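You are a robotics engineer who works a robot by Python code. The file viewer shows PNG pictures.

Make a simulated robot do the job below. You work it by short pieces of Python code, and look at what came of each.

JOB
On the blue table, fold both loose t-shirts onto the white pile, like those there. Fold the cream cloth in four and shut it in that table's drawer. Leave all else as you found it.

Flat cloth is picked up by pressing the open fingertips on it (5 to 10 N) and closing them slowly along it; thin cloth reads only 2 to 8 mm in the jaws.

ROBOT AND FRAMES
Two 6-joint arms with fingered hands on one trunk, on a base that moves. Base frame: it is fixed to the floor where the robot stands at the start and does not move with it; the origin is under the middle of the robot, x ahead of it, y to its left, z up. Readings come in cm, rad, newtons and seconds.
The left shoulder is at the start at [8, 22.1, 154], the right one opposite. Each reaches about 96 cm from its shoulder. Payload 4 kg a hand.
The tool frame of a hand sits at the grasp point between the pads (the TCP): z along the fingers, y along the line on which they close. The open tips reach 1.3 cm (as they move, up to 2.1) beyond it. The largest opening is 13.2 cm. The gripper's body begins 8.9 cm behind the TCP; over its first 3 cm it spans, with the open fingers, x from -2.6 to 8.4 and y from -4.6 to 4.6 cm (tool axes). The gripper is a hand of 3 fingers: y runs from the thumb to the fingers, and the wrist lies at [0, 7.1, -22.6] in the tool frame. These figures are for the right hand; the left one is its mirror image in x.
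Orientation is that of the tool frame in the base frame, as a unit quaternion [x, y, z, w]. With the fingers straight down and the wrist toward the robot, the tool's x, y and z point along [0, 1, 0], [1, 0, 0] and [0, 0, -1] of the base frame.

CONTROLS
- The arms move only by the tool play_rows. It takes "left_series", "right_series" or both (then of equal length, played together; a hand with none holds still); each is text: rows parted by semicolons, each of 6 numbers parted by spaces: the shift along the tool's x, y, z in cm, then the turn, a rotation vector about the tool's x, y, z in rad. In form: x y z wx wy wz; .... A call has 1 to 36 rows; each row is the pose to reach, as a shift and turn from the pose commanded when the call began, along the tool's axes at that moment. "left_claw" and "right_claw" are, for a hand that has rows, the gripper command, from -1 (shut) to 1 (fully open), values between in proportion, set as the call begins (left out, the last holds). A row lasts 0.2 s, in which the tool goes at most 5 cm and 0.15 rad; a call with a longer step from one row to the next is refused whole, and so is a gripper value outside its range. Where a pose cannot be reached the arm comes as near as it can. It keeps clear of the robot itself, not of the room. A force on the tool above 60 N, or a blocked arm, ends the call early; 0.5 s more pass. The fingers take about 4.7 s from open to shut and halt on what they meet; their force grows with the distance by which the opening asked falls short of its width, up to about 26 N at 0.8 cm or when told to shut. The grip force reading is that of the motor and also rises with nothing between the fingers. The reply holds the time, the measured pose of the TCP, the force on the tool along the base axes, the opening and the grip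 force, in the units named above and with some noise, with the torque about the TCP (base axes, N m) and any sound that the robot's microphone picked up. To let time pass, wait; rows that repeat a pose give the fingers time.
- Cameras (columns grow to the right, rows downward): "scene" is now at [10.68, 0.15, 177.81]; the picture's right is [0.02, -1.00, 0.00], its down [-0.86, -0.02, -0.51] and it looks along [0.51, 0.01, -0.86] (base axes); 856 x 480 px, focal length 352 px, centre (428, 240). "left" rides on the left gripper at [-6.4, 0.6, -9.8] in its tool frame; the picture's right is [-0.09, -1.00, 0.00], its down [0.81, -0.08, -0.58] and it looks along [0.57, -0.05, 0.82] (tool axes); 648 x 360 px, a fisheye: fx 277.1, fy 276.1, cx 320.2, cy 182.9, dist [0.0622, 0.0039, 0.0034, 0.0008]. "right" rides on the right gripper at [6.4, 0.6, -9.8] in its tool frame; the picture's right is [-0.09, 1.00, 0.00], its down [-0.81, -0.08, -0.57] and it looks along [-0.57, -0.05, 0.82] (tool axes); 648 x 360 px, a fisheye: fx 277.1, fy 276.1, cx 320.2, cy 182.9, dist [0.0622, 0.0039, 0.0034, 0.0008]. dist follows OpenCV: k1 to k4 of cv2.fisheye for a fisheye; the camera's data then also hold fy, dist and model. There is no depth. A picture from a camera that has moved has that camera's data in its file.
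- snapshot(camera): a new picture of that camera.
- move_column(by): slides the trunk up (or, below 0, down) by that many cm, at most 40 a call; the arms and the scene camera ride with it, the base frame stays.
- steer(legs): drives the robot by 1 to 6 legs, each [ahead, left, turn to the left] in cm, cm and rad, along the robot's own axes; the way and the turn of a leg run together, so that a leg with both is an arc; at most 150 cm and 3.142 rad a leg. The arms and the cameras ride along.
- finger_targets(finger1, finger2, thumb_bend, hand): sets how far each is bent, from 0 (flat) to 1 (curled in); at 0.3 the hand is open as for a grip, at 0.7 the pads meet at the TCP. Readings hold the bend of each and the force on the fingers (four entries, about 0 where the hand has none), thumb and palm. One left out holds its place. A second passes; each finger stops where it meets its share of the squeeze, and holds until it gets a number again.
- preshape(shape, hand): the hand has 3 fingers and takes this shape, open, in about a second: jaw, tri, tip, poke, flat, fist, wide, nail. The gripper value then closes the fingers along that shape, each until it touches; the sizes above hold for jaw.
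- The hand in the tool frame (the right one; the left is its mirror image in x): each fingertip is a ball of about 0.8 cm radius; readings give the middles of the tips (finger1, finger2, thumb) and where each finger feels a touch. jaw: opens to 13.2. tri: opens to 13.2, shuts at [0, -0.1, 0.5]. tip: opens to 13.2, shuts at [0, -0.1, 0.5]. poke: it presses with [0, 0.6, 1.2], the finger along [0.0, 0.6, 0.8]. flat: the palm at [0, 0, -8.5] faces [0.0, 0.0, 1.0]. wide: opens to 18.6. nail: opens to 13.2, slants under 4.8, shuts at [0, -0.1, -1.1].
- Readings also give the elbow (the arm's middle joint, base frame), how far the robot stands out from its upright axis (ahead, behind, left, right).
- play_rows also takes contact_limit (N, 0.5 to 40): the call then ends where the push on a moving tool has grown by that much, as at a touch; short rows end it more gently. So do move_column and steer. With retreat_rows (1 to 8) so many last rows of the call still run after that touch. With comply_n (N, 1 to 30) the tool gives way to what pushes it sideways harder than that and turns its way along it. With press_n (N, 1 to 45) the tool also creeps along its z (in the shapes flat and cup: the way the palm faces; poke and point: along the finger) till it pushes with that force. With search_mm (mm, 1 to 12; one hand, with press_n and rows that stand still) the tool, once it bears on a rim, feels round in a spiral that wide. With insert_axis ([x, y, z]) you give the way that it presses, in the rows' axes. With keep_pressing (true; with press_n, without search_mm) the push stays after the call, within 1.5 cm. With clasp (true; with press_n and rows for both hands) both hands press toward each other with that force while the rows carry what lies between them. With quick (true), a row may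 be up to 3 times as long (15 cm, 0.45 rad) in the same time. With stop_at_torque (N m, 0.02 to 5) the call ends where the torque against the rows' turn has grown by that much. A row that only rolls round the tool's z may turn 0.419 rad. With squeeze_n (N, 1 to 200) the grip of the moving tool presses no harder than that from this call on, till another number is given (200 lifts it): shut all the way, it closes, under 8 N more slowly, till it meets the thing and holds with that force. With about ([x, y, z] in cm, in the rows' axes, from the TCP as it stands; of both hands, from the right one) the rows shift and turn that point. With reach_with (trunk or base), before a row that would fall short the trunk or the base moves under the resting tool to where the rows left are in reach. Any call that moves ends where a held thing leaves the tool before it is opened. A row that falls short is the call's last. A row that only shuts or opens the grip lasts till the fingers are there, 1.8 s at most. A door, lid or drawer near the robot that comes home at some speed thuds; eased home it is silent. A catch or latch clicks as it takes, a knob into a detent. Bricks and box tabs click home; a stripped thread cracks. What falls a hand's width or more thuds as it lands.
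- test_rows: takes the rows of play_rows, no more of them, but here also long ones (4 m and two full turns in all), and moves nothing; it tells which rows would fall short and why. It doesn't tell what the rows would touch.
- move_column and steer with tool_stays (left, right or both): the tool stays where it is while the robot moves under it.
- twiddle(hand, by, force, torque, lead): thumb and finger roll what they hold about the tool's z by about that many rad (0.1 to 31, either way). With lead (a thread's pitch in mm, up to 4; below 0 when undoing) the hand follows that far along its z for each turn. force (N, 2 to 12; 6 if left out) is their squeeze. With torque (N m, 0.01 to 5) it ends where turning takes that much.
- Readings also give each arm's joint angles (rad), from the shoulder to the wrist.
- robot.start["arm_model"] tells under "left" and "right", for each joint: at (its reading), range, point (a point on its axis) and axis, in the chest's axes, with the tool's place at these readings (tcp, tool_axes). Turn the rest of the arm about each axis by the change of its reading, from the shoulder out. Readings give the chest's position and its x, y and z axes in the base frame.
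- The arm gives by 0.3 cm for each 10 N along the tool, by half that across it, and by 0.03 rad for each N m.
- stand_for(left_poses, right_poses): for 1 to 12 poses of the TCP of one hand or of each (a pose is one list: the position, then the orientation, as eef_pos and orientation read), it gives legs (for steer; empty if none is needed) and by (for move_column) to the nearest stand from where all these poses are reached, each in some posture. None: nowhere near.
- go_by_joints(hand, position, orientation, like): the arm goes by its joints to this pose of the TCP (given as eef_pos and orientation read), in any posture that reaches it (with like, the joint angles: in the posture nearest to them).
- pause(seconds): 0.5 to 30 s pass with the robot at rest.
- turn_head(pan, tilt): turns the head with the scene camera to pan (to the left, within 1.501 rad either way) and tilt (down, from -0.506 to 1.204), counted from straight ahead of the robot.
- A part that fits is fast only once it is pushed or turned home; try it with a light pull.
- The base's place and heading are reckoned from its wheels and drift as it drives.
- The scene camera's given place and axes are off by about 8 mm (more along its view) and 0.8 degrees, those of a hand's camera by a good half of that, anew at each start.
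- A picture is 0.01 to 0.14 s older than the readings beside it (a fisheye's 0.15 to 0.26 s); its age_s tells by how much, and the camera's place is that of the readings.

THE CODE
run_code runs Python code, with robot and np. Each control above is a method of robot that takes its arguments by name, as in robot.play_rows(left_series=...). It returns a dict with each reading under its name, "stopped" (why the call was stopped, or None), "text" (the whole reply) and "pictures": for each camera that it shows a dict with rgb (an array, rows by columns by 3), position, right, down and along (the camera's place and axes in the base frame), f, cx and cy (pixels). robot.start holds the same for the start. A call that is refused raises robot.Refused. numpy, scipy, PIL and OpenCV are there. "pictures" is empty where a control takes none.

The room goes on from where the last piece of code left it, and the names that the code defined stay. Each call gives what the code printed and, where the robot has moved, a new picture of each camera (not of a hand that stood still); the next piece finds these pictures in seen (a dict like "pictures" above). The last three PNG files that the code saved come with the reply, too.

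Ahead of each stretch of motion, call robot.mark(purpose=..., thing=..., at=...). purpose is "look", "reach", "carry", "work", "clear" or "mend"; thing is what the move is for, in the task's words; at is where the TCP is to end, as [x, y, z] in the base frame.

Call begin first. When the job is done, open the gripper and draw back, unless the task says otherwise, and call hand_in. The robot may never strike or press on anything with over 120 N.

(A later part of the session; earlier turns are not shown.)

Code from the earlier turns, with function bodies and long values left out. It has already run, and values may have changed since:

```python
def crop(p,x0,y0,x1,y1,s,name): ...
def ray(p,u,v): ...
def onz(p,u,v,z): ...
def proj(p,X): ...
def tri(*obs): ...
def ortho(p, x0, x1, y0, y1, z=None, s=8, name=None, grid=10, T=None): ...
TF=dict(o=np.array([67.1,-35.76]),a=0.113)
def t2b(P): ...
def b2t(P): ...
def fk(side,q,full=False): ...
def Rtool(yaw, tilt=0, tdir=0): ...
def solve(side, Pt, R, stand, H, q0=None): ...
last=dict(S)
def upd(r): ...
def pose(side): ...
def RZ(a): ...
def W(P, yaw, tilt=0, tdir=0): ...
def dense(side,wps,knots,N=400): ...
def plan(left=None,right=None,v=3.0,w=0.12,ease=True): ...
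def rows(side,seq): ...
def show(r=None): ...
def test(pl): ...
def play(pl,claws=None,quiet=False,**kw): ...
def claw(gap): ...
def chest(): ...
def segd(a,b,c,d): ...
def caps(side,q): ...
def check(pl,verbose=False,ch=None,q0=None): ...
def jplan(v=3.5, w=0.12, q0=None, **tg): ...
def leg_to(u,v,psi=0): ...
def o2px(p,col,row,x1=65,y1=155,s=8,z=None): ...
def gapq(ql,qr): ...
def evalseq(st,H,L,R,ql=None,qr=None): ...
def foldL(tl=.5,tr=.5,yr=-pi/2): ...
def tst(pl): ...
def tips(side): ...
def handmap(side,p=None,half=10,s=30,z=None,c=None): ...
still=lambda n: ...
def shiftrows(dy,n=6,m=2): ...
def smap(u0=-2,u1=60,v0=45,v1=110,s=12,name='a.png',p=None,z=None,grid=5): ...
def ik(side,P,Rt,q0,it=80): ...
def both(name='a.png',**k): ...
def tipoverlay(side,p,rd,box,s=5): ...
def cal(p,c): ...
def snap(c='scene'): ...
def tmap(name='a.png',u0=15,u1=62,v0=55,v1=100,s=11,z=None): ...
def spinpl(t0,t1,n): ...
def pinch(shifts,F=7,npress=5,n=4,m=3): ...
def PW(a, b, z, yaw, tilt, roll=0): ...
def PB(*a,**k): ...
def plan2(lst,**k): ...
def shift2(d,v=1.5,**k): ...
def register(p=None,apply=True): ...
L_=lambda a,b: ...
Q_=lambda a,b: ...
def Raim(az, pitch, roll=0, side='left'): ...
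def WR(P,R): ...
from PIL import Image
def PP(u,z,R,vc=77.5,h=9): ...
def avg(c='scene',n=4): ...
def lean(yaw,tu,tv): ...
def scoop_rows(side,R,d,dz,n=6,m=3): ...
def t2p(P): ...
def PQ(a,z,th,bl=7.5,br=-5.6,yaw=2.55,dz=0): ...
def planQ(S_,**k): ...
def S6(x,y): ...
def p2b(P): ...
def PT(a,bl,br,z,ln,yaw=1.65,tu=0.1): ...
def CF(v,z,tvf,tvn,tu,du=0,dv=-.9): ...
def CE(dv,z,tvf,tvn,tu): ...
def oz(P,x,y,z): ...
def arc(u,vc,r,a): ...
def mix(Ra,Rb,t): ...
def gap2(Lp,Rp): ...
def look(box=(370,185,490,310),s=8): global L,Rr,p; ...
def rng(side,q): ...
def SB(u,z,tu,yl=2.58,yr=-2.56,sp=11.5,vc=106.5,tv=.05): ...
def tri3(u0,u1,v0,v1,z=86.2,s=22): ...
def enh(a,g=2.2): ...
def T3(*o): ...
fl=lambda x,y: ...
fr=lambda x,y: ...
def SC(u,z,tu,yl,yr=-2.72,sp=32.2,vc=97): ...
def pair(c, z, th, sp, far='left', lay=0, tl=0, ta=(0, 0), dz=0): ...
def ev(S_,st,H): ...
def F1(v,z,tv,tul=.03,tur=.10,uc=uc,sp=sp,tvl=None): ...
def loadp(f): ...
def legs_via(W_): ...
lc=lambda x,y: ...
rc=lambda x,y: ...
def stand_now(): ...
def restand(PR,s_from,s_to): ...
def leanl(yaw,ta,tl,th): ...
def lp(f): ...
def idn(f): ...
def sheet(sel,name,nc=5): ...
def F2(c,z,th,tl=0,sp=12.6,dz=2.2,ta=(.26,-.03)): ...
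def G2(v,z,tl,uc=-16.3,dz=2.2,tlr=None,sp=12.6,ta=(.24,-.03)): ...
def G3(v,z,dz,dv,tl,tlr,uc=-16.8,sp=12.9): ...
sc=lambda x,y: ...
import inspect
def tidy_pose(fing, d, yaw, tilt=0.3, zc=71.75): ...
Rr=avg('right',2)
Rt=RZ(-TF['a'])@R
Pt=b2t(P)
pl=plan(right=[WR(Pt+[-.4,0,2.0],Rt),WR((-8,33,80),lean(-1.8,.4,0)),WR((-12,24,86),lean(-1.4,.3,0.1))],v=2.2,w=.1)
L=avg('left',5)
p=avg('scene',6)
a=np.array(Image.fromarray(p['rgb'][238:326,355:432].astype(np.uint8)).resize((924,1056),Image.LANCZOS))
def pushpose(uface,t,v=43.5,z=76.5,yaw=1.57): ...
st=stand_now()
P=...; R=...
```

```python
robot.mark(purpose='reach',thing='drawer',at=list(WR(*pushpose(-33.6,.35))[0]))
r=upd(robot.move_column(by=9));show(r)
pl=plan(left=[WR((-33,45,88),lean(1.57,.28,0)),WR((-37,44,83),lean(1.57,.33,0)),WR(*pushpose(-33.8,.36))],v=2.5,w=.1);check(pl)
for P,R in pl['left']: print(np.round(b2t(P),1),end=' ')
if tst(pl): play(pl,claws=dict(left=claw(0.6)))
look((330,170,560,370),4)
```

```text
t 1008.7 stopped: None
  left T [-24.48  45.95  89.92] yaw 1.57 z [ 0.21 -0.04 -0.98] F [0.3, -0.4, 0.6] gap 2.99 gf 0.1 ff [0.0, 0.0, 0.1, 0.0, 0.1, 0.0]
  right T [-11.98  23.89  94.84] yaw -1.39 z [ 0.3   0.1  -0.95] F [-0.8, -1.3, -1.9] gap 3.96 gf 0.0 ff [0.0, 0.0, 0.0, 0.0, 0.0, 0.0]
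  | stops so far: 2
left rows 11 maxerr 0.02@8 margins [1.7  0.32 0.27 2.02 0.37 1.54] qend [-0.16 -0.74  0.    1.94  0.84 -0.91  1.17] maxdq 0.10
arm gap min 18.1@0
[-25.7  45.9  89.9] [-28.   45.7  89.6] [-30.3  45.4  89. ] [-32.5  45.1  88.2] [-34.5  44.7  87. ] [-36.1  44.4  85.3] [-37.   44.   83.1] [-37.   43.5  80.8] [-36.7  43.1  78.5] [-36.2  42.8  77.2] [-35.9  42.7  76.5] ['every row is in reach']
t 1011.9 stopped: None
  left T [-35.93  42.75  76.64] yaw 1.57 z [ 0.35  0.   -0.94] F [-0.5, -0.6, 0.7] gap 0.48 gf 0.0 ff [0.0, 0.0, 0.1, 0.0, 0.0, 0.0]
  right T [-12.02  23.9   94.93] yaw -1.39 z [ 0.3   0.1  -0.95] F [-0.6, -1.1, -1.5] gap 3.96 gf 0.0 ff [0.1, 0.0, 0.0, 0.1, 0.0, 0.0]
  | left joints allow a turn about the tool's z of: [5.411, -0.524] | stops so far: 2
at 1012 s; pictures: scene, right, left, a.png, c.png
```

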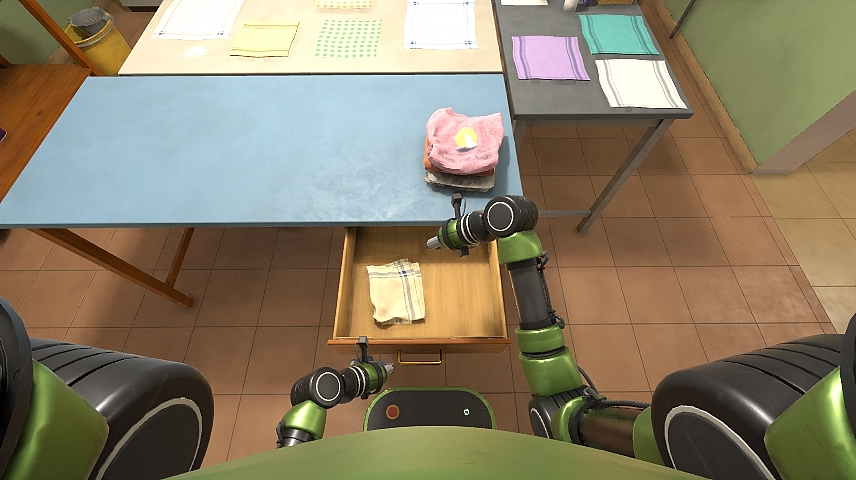

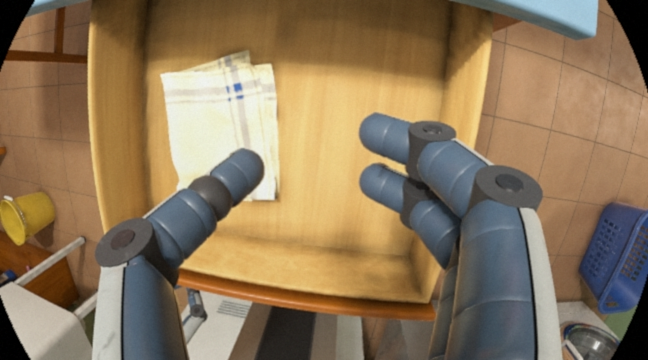

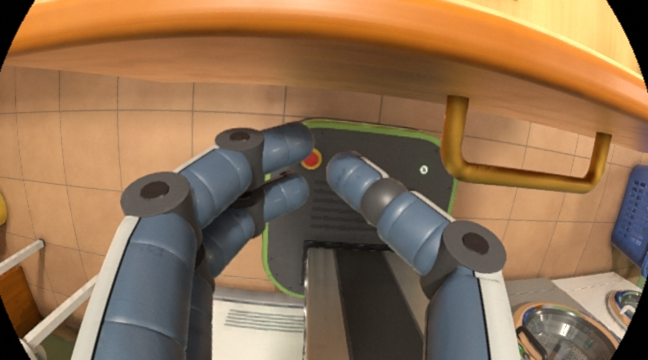

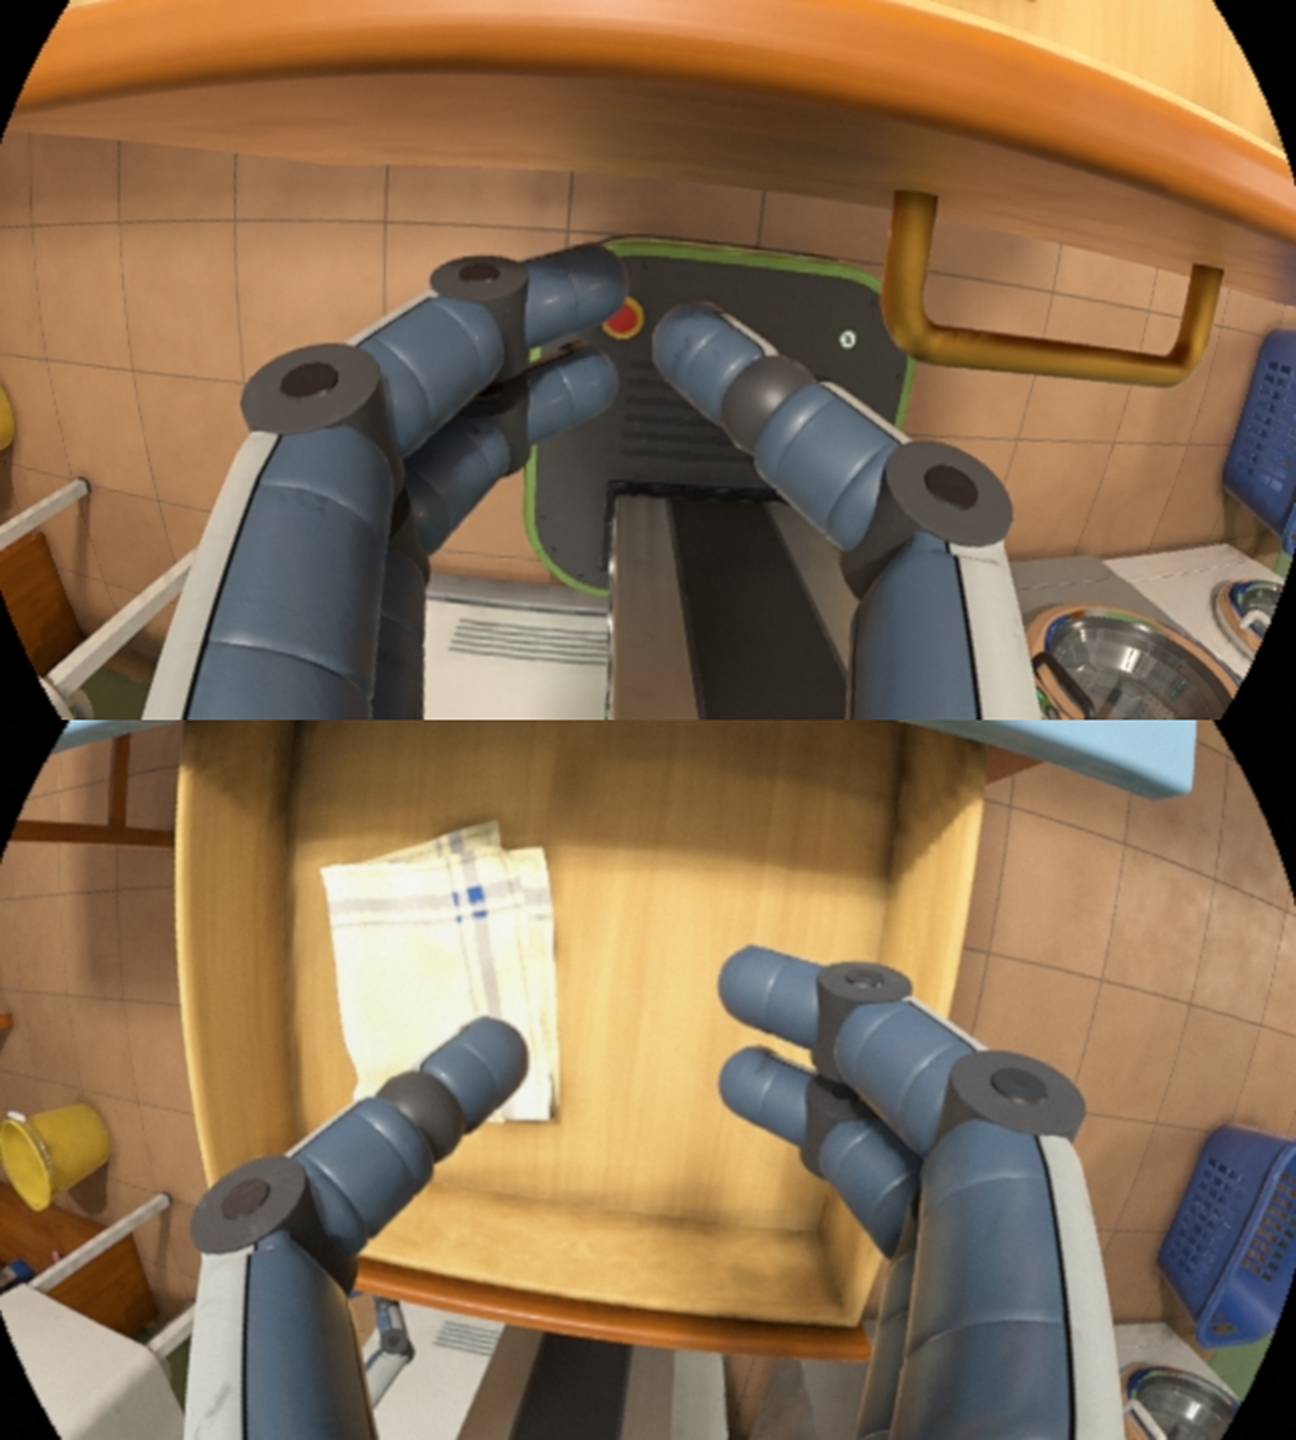

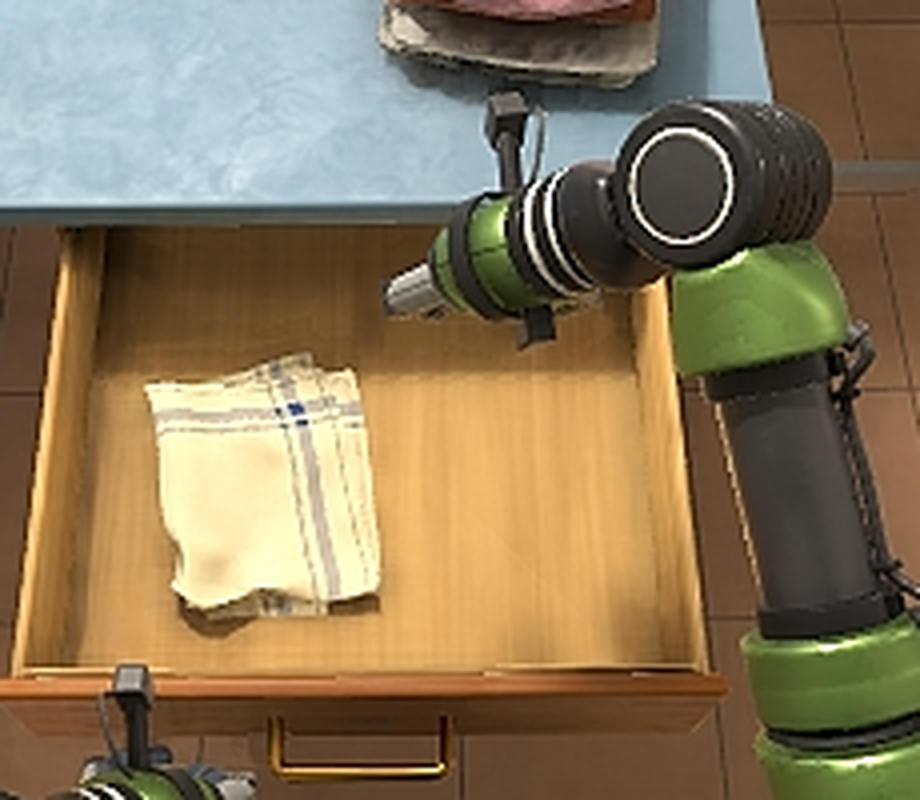

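```python
pl=plan(left=[WR(*pushpose(-31,.4)),WR(*pushpose(-22,.62)),WR(*pushpose(-12,.9)),WR(*pushpose(-2.5,1.1))],v=1.4,w=.06);check(pl)
if tst(pl):
    robot.mark(purpose='work',thing='drawer',at=list(WR(*pushpose(2.5,1.1))[0]))
    r=play(pl)
    if not r['stopped']:
        pl=plan(left=[WR(*pushpose(3.6,1.12))],v=.35,ease=False);check(pl)
        play(pl,contact_limit=9)
P,R=pose('left');print('lead tip face u',b2t(P+R@np.array([-1.2,.8,.5]))[0]+.85, last['left_fingertips'])
look((330,170,560,370),4)
```

```text
left rows 25 maxerr 0.02@0 margins [1.71 0.42 0.63 1.2  1.09 1.83] qend [-0.04 -0.12  0.    1.16  1.66 -0.66 -0.09] maxdq 0.07
arm gap min 16.0@20
['every row is in reach']
t 1017.4 stopped: None
  left T [-4.34 42.71 75.72] yaw 1.57 z [ 0.89  0.   -0.45] F [-4.3, -3.4, 0.3] gap 0.57 gf 0.1 ff [3.0, 0.0, 0.0, 0.1, 0.0, 0.1]
  right T [-11.99  23.89  94.91] yaw -1.39 z [ 0.3   0.1  -0.95] F [-0.7, -1.2, -1.4] gap 3.96 gf 0.0 ff [0.0, 0.0, 0.1, 0.0, 0.1, 0.1]
  | left_touch: [[-1.66, 0.93, 1.42], -, -] | left joints allow a turn about the tool's z of: [4.712, -0.873] | stops so far: 2
left rows 18 maxerr 0.01@17 margins [1.83 1.04 0.92 1.14 1.34 2.83] qend [-0.03  0.06  0.    0.96  1.72 -0.67 -0.17] maxdq 0.01
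arm gap min 16.2@0
t 1021.9 stopped: stopped in row 18 (left hand): the force on the tool changed by as much as was asked; the commanded pose now lies on the row's line, as far along as the tool got
  left T [ 1.15 42.77 75.7 ] yaw 1.58 z [ 0.9   0.   -0.44] F [-8.6, -3.3, 2.9] gap 0.51 gf 0.0 ff [7.4, 0.1, 0.0, 0.1, 0.0, 0.0]
  right T [-12.    23.87  94.93] yaw -1.39 z [ 0.3   0.1  -0.95] F [-0.2, -1.2, -0.8] gap 3.96 gf 0.2 ff [0.0, 0.0, 0.0, 0.1, 0.0, 0.1]
  | left_touch: [[-1.66, 0.9, 1.4], -, -] | left joints allow a turn about the tool's z of: [4.712, -0.873] | heard: thud | stops so far: 2 | stopped in row 18 (left hand): the force on the tool changed by as much as was asked; the commanded pose now lies on the row's line, as far along as the tool got
lead tip face u 2.9729431433601365 [[-1.19, 1.03, 0.54], [1.22, 1.05, 0.49], [-0.02, -1.22, 0.36]]
at 1022 s; pictures: scene, left, a.png, c.png
```

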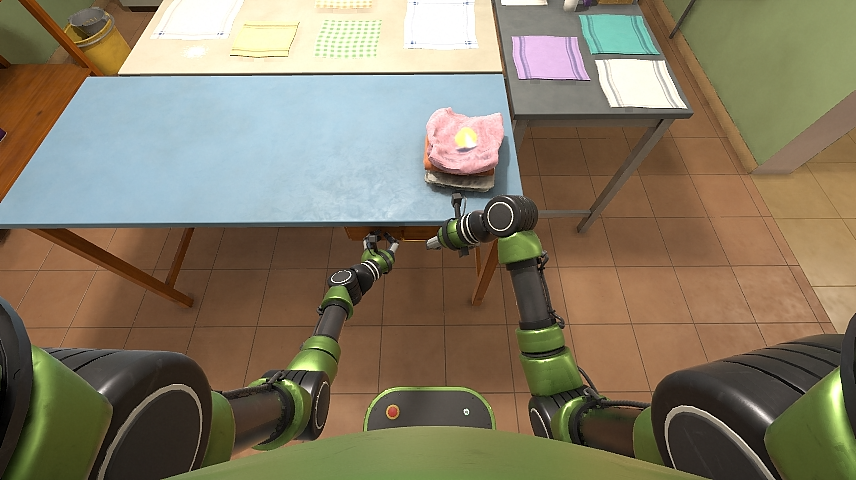

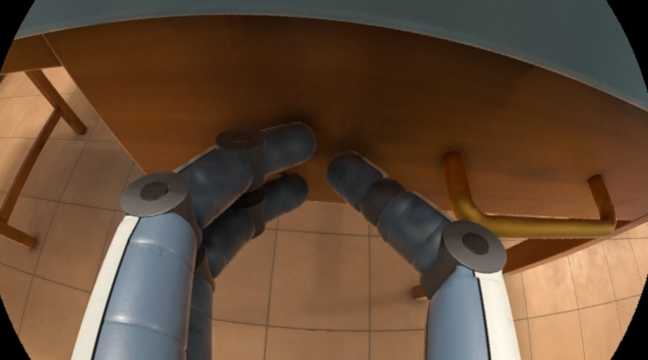

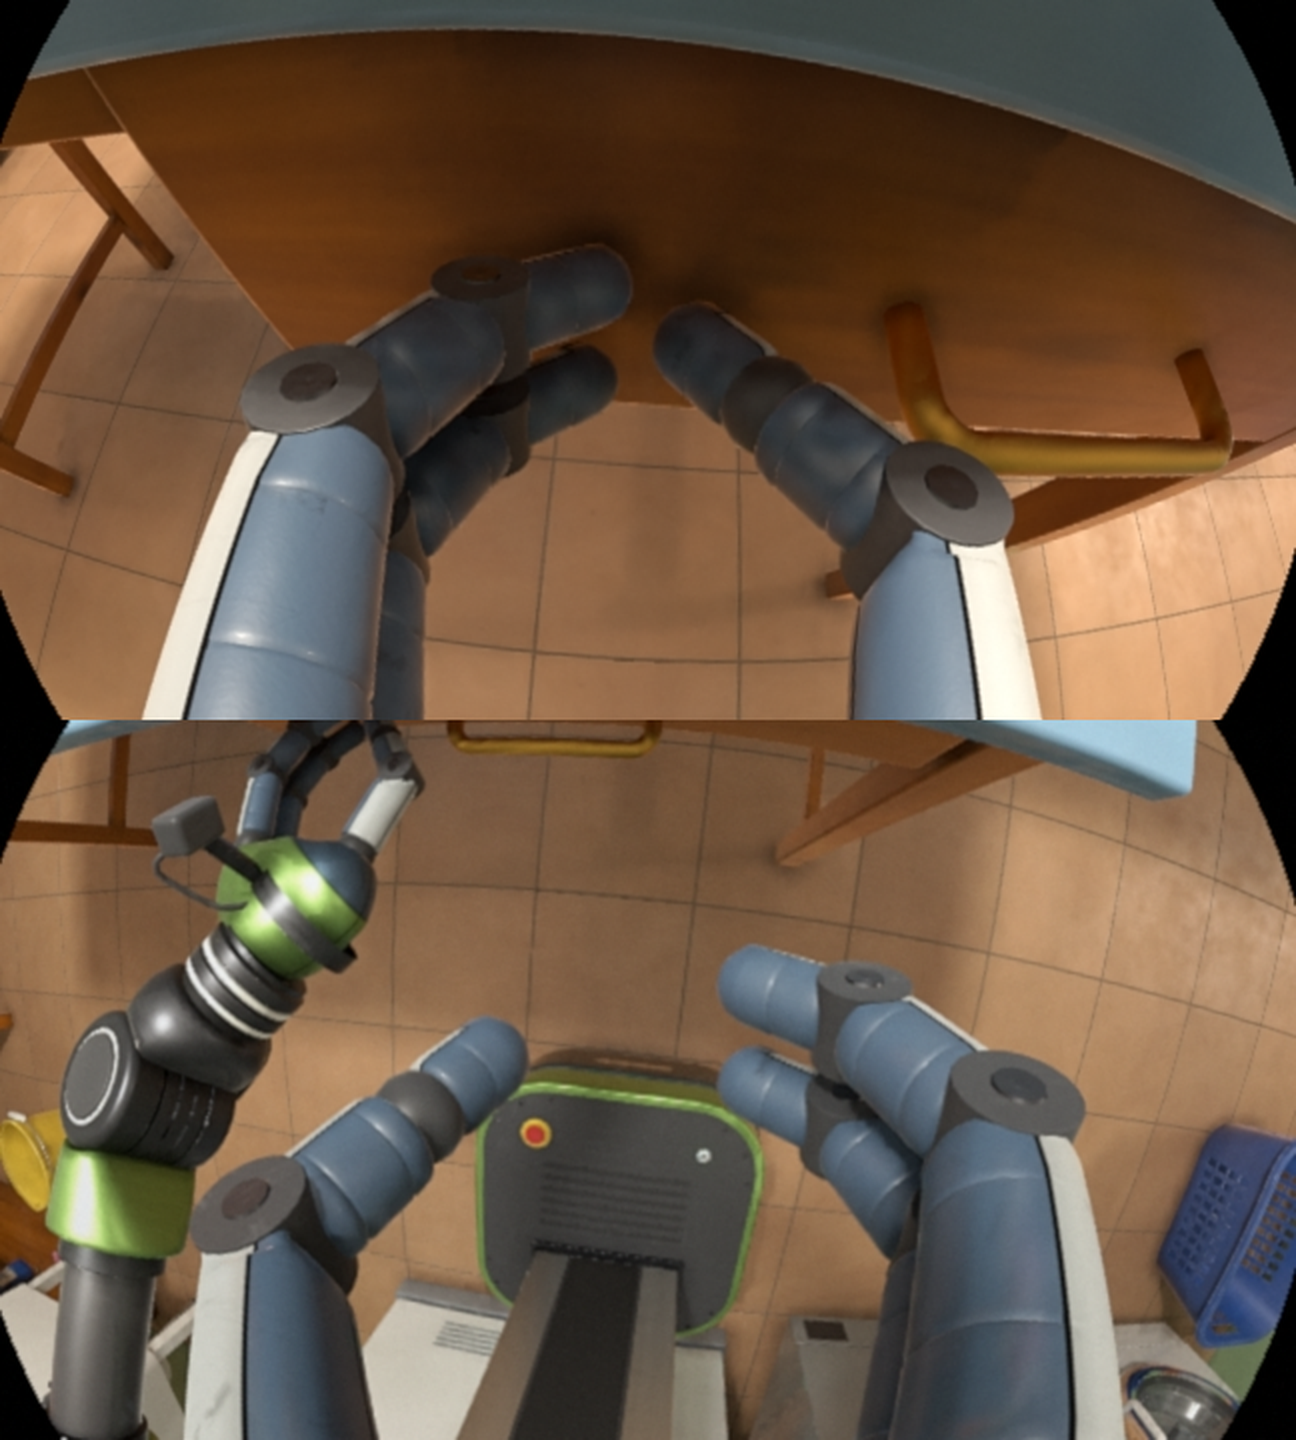

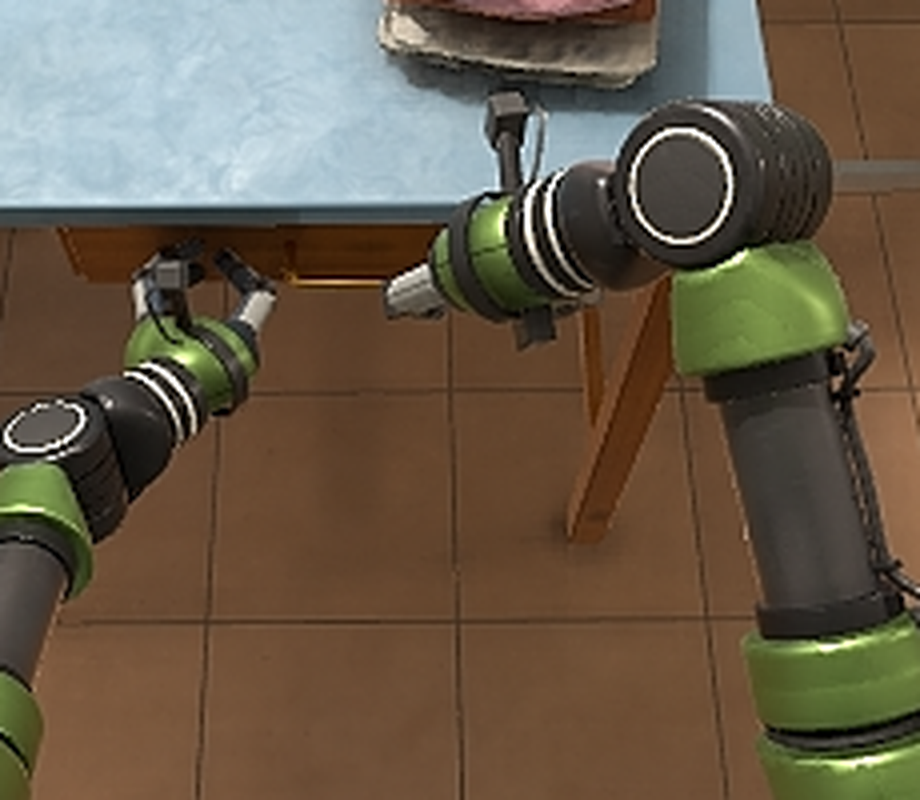

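```python
print('handle corner',T3((L,1215/2,455/2),(Rr,652/2,(745-720)/2)),T3((L,935/2,440/2),(Rr,460/2,(742-720)/2)))
P,R=pose('left');Rt=RZ(-TF['a'])@R;Pt=b2t(P)
Pr,Rr_=pose('right');Rrt=RZ(-TF['a'])@Rr_;Prt=b2t(Pr)
pl=plan(left=[WR(Pt+[-6,1.5,1],Rt),WR((-14,49,82),lean(1.45,.85,0)),WR((-21,54,91),lean(1.3,.6,0))],
        right=[WR(Prt+[-2,-2,0],Rrt),WR((-17,14,94),lean(-1.35,.45,.05)),WR((-21,5,92),lean(-1.3,.6,0))],v=2.6,w=.1);check(pl)
if tst(pl):
    robot.mark(purpose='clear',thing='drawer',at=list(pl['left'][-1][0]))
    play(pl,claws=dict(left=1,right=1))
look((330,80,560,290),4)
```

```text
handle corner ([-0.3, 25.5, 75.8], [0.42, 0.42]) ([-0.2, 36.2, 75.7], [0.29, 0.29])
left rows 14 maxerr 0.01@3 margins [1.39 0.7  0.38 1.16 0.29 2.25] qend [ 0.47 -0.44  0.    2.19  0.76 -1.72  0.76] maxdq 0.17
right rows 14 maxerr 0.00@11 margins [1.46 0.71 0.34 2.1  0.3  1.35] qend [ 0.41 -0.44  0.    2.22  0.76 -1.7   0.81] maxdq 0.10
arm gap min 16.9@0
["left hand would fall short: row 9, 10, 11, 12, 13, 14 (row 9: the arm would meet the robot's body; short by 0.9 cm and 0.017 rad; the last pose is in reach with the trunk moved by -10.0 cm; with reach_with the robot looks for a place from which the rows are in reach)", "right hand would fall short: row 12, 13, 14 (row 12: the arm would meet the robot's body; short by 1.0 cm and 0.017 rad; the last pose is in reach with the trunk moved by -10.0 cm; with reach_with the robot looks for a place from which the rows are in reach)"]
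at 1022 s; pictures: scene, a.png, c.png
```

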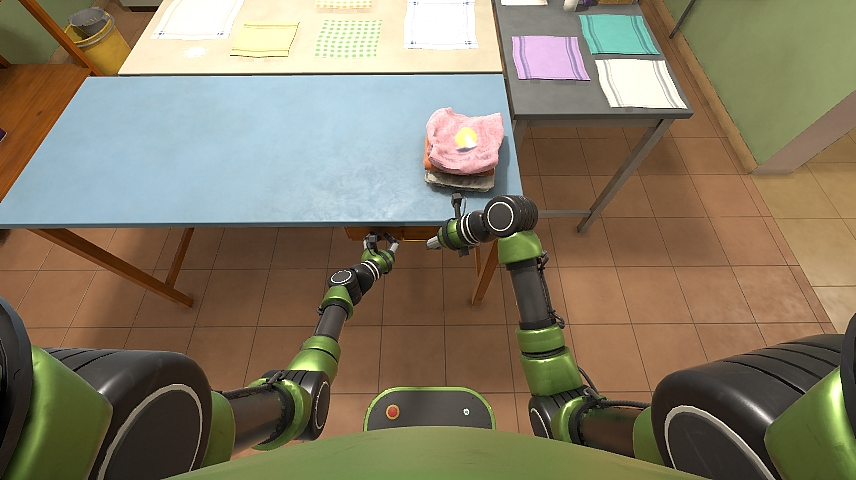

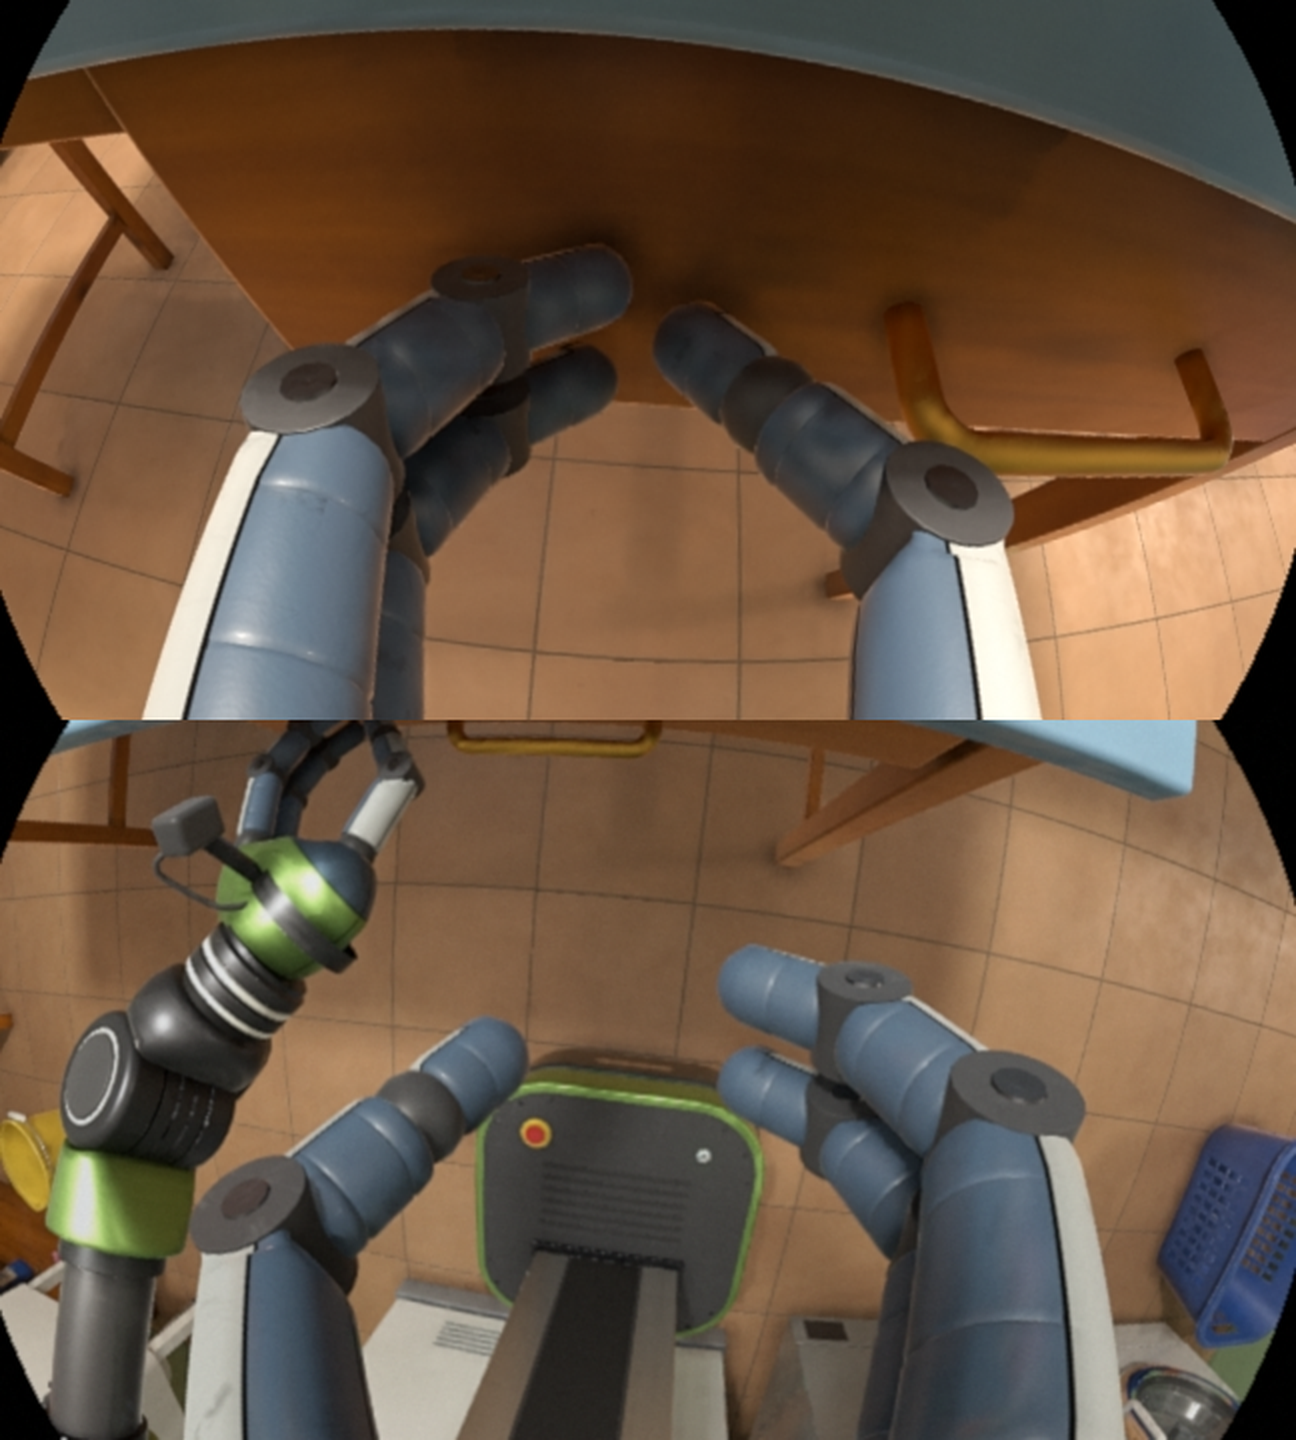

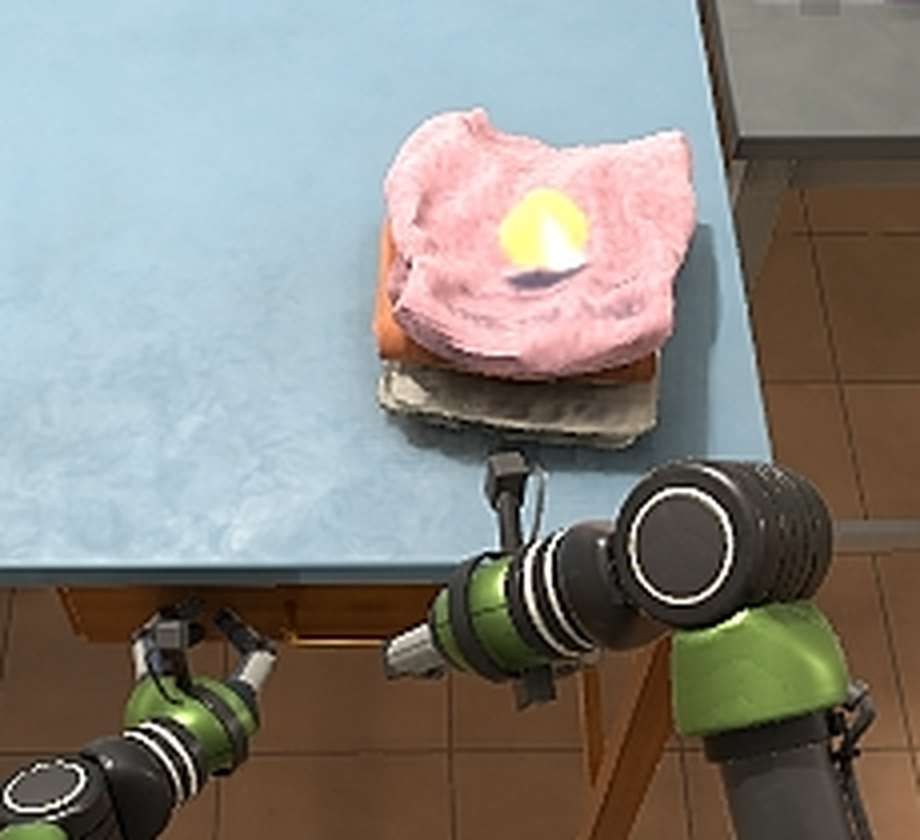

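```python
for (lv,ly,lt,rv,ry) in [(52,1.57,.6,8,-1.57),(56,1.57,.7,4,-1.57),(48,1.57,.5,12,-1.57),(58,1.75,.7,2,-1.75)]:
    pl=plan(left=[WR(Pt+[-6,1.2,.7],Rt),WR((-13,(lv+44)/2,79),lean((1.57+ly)/2,.9,0)),WR((-20,lv,84),lean(ly,lt,0))],
        right=[WR(Prt+[-2,-2,-.5],Rrt),WR((-17,(rv+22)/2,91),lean((-1.39+ry)/2,.45,.05)),WR((-20,rv,86),lean(ry,lt,0))],v=2.6,w=.1);check(pl)
    ok=tst(pl)
    if ok: break
if ok:
    robot.mark(purpose='clear',thing='drawer',at=list(pl['left'][-1][0]))
    play(pl,claws=dict(left=1,right=1))
look((330,80,560,290),4)
```

```text
left rows 12 maxerr 0.01@3 margins [1.46 0.69 0.6  1.16 0.63 2.18] qend [ 0.41 -0.46  0.    1.97  0.89 -1.38  0.82] maxdq 0.16
right rows 12 maxerr 0.01@9 margins [1.58 0.67 0.45 2.   0.39 1.35] qend [ 0.29 -0.48  0.    2.03  0.87 -1.34  0.93] maxdq 0.11
arm gap min 16.9@0
["left hand would fall short: row 9, 10, 11, 12 (row 9: the arm would meet the robot's body; short by 1.4 cm and 0.035 rad; the last pose is in reach with the trunk moved by 10.0 cm; with reach_with the robot looks for a place from which the rows are in reach)", "right hand would fall short: row 11, 12 (row 11: the arm would meet the robot's body; short by 0.4 cm and 0.0 rad; the last pose is in reach with the trunk moved by 10.0 cm; with reach_with the robot looks for a place from which the rows are in reach)"]
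left rows 13 maxerr 0.02@12 margins [1.25 0.7  0.65 1.16 0.53 2.41] qend [ 0.62 -0.45  0.    1.92  0.95 -1.48  0.59] maxdq 0.15
right rows 13 maxerr 0.01@10 margins [1.36 0.68 0.45 1.92 0.39 1.35] qend [ 0.51 -0.48  0.    1.99  0.94 -1.43  0.69] maxdq 0.15
arm gap min 16.9@0
["left hand would fall short: row 10, 11, 12, 13 (row 10: the arm would meet the robot's body; short by 1.3 cm and 0.017 rad; the last pose is in reach with the trunk moved by 5.0 cm; with reach_with the robot looks for a place from which the rows are in reach)", "right hand would fall short: row 10, 11, 12, 13 (row 10: the arm would meet the robot's body; short by 0.8 cm and 0.017 rad; the last pose is in reach with the trunk moved by 10.0 cm; with reach_with the robot looks for a place from which the rows are in reach)"]
left rows 12 maxerr 0.02@0 margins [1.67 0.7  0.57 1.16 0.7  1.93] qend [ 0.2  -0.45  0.    1.99  0.81 -1.31  1.07] maxdq 0.17
right rows 12 maxerr 0.01@11 margins [1.65 0.7  0.45 2.08 0.39 1.35] qend [ 0.08 -0.45  0.    2.05  0.78 -1.28  1.18] maxdq 0.07
arm gap min 17.0@0
['every row is in reach']
t 1024.9 stopped: None
  left T [-19.87  48.1   83.95] yaw 1.56 z [ 0.48 -0.   -0.88] F [-0.2, -0.7, 0.6] gap 13.2 gf 0.1 ff [0.1, 0.0, 0.1, 0.0, 0.0, 0.0]
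  right T [-20.08  12.01  85.99] yaw -1.57 z [ 0.48 -0.   -0.88] F [-0.5, -1.7, -0.3] gap 13.2 gf 0.0 ff [0.1, 0.0, 0.0, 0.0, 0.1, 0.0]
  | left joints allow a turn about the tool's z of: [4.538, -1.222] | right joints allow a turn about the tool's z of: [1.047, -4.712] | stops so far: 2
at 1025 s; pictures: scene, right, left, a.png, c.png
```

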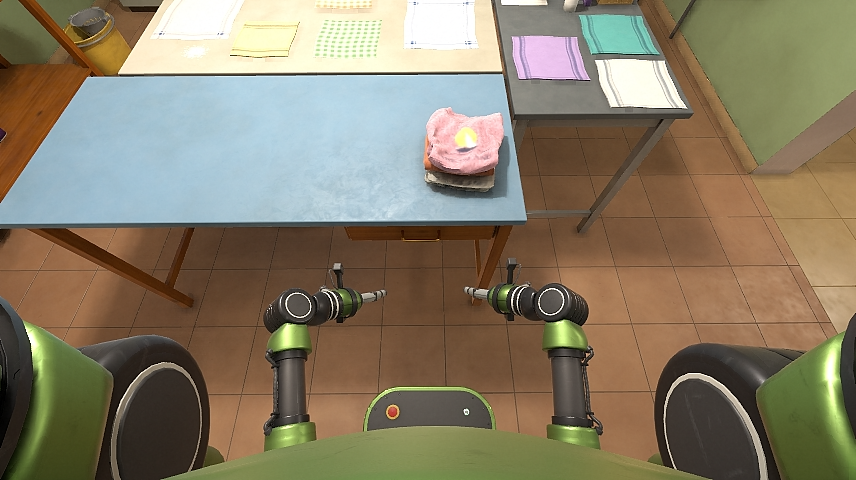

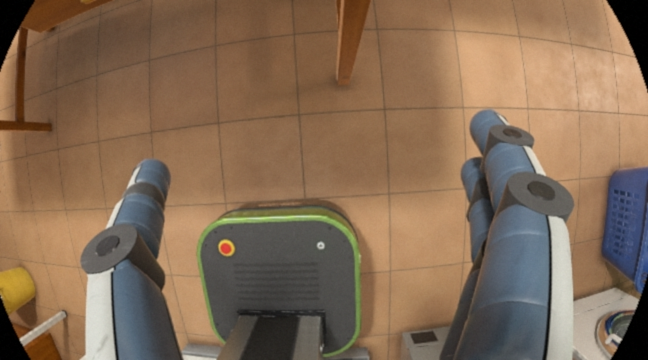

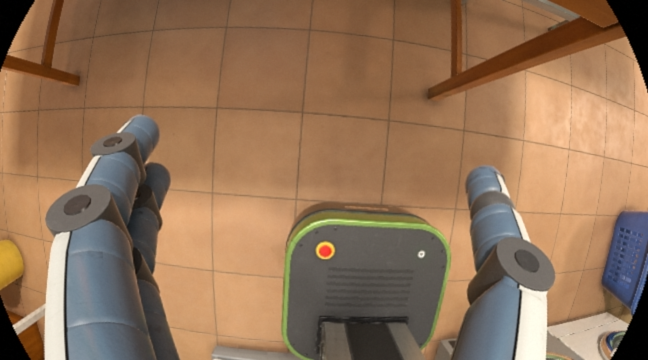

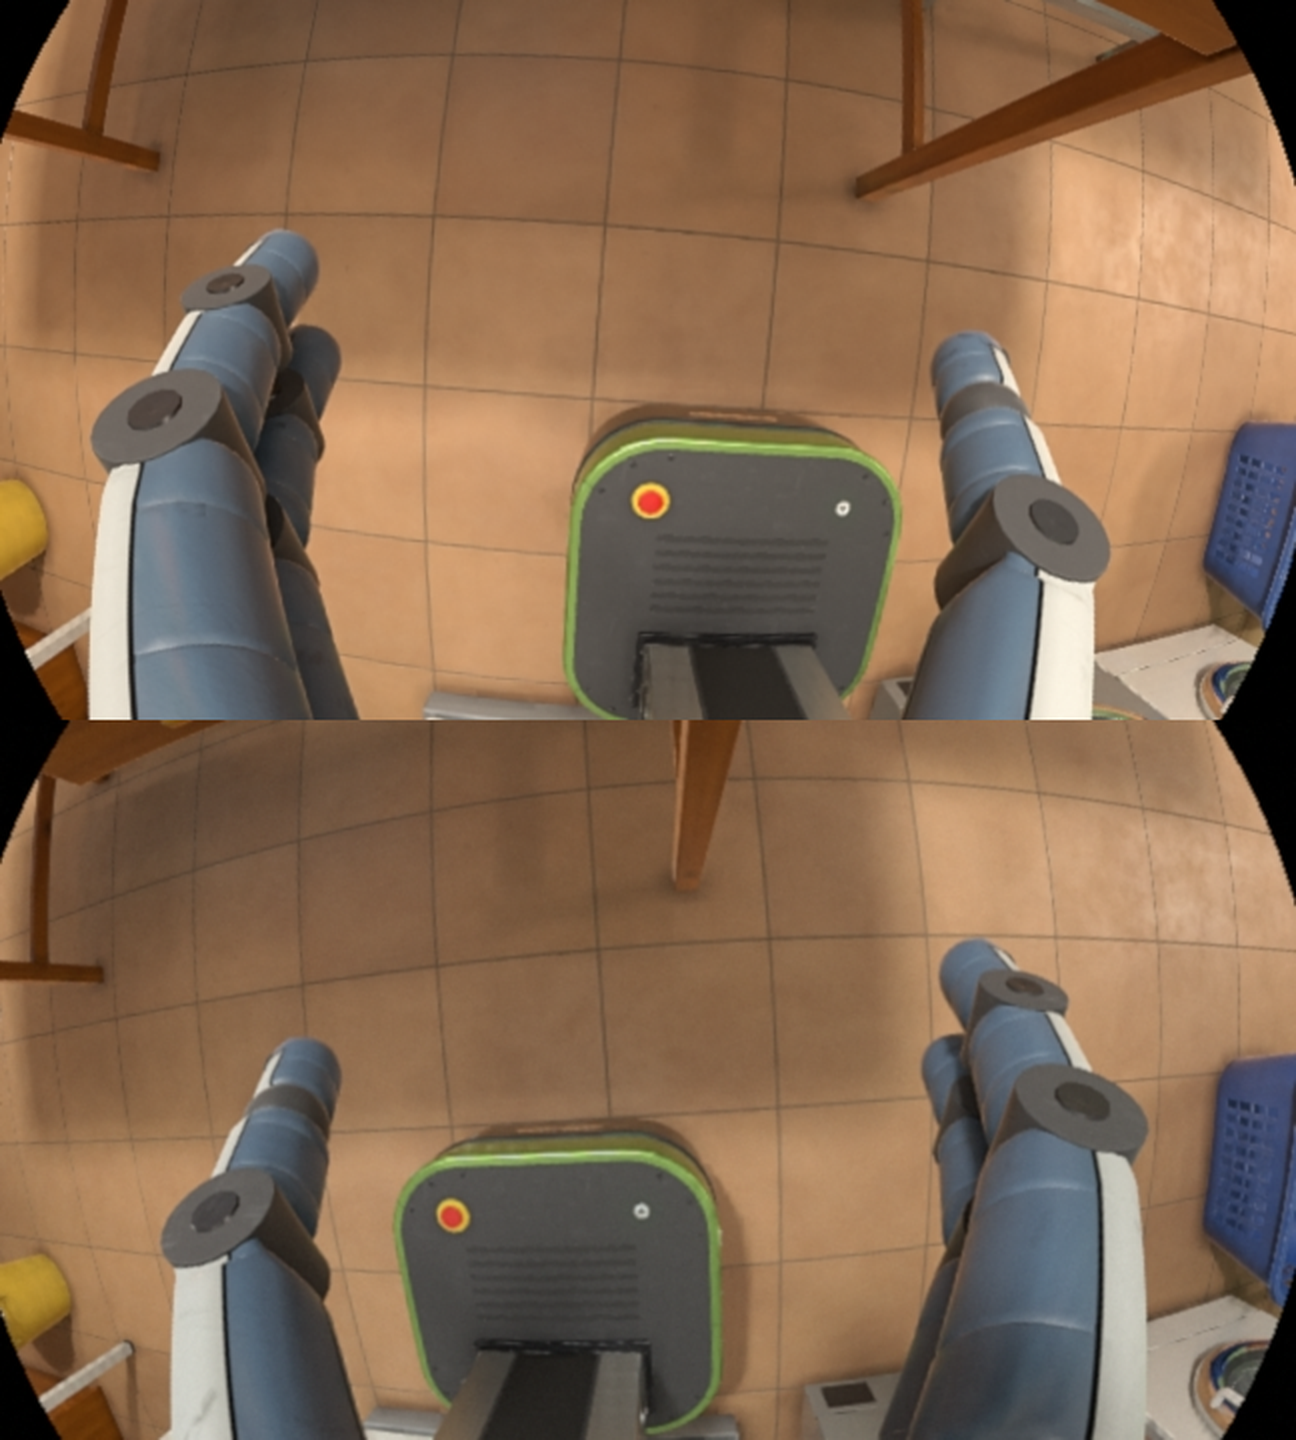

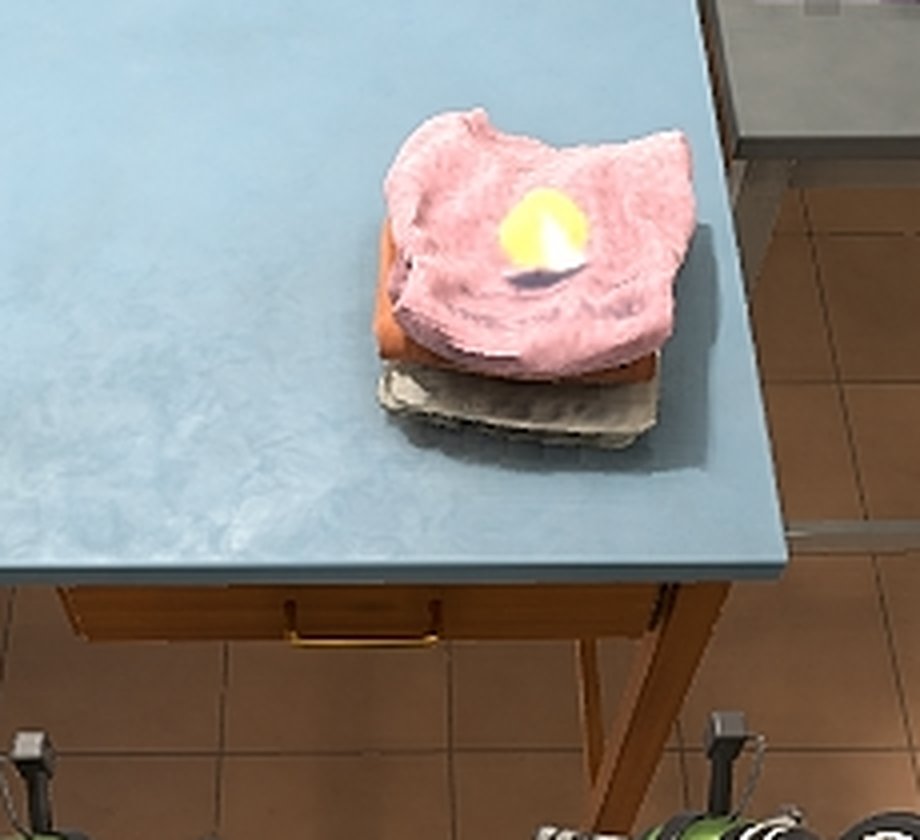

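```python
S0=robot.start['pictures']['scene'] if 'pictures' in robot.start else None
p=avg('scene',3)
W_=np.vstack([np.array(S0['rgb']),p['rgb'].astype(np.uint8)])
Image.fromarray(W_).resize((1284,1440),Image.LANCZOS).save('a.png')
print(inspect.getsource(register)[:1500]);print(TF)
```

```text
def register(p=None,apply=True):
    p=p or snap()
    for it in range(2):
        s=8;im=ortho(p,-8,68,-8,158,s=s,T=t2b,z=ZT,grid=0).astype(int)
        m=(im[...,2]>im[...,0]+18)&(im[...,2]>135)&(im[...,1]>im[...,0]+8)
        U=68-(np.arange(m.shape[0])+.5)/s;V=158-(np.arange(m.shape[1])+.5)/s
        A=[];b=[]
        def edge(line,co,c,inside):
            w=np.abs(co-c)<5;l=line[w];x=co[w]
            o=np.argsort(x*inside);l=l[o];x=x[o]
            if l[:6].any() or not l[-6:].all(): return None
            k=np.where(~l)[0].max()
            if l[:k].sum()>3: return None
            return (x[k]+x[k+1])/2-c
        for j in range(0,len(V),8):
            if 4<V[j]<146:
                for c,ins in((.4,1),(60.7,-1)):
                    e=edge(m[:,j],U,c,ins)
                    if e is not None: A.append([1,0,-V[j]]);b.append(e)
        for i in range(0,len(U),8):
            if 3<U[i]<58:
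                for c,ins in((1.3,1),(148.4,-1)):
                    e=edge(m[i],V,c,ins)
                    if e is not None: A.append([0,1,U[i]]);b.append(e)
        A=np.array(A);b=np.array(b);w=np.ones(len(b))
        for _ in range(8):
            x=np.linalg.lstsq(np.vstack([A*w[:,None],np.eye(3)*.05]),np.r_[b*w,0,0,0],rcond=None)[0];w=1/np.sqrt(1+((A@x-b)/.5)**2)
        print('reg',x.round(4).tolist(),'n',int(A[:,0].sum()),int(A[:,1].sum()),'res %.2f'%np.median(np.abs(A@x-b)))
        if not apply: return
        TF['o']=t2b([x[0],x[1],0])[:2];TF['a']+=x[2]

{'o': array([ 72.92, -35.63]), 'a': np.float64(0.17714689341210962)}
at 1025 s; pictures: a.png
```

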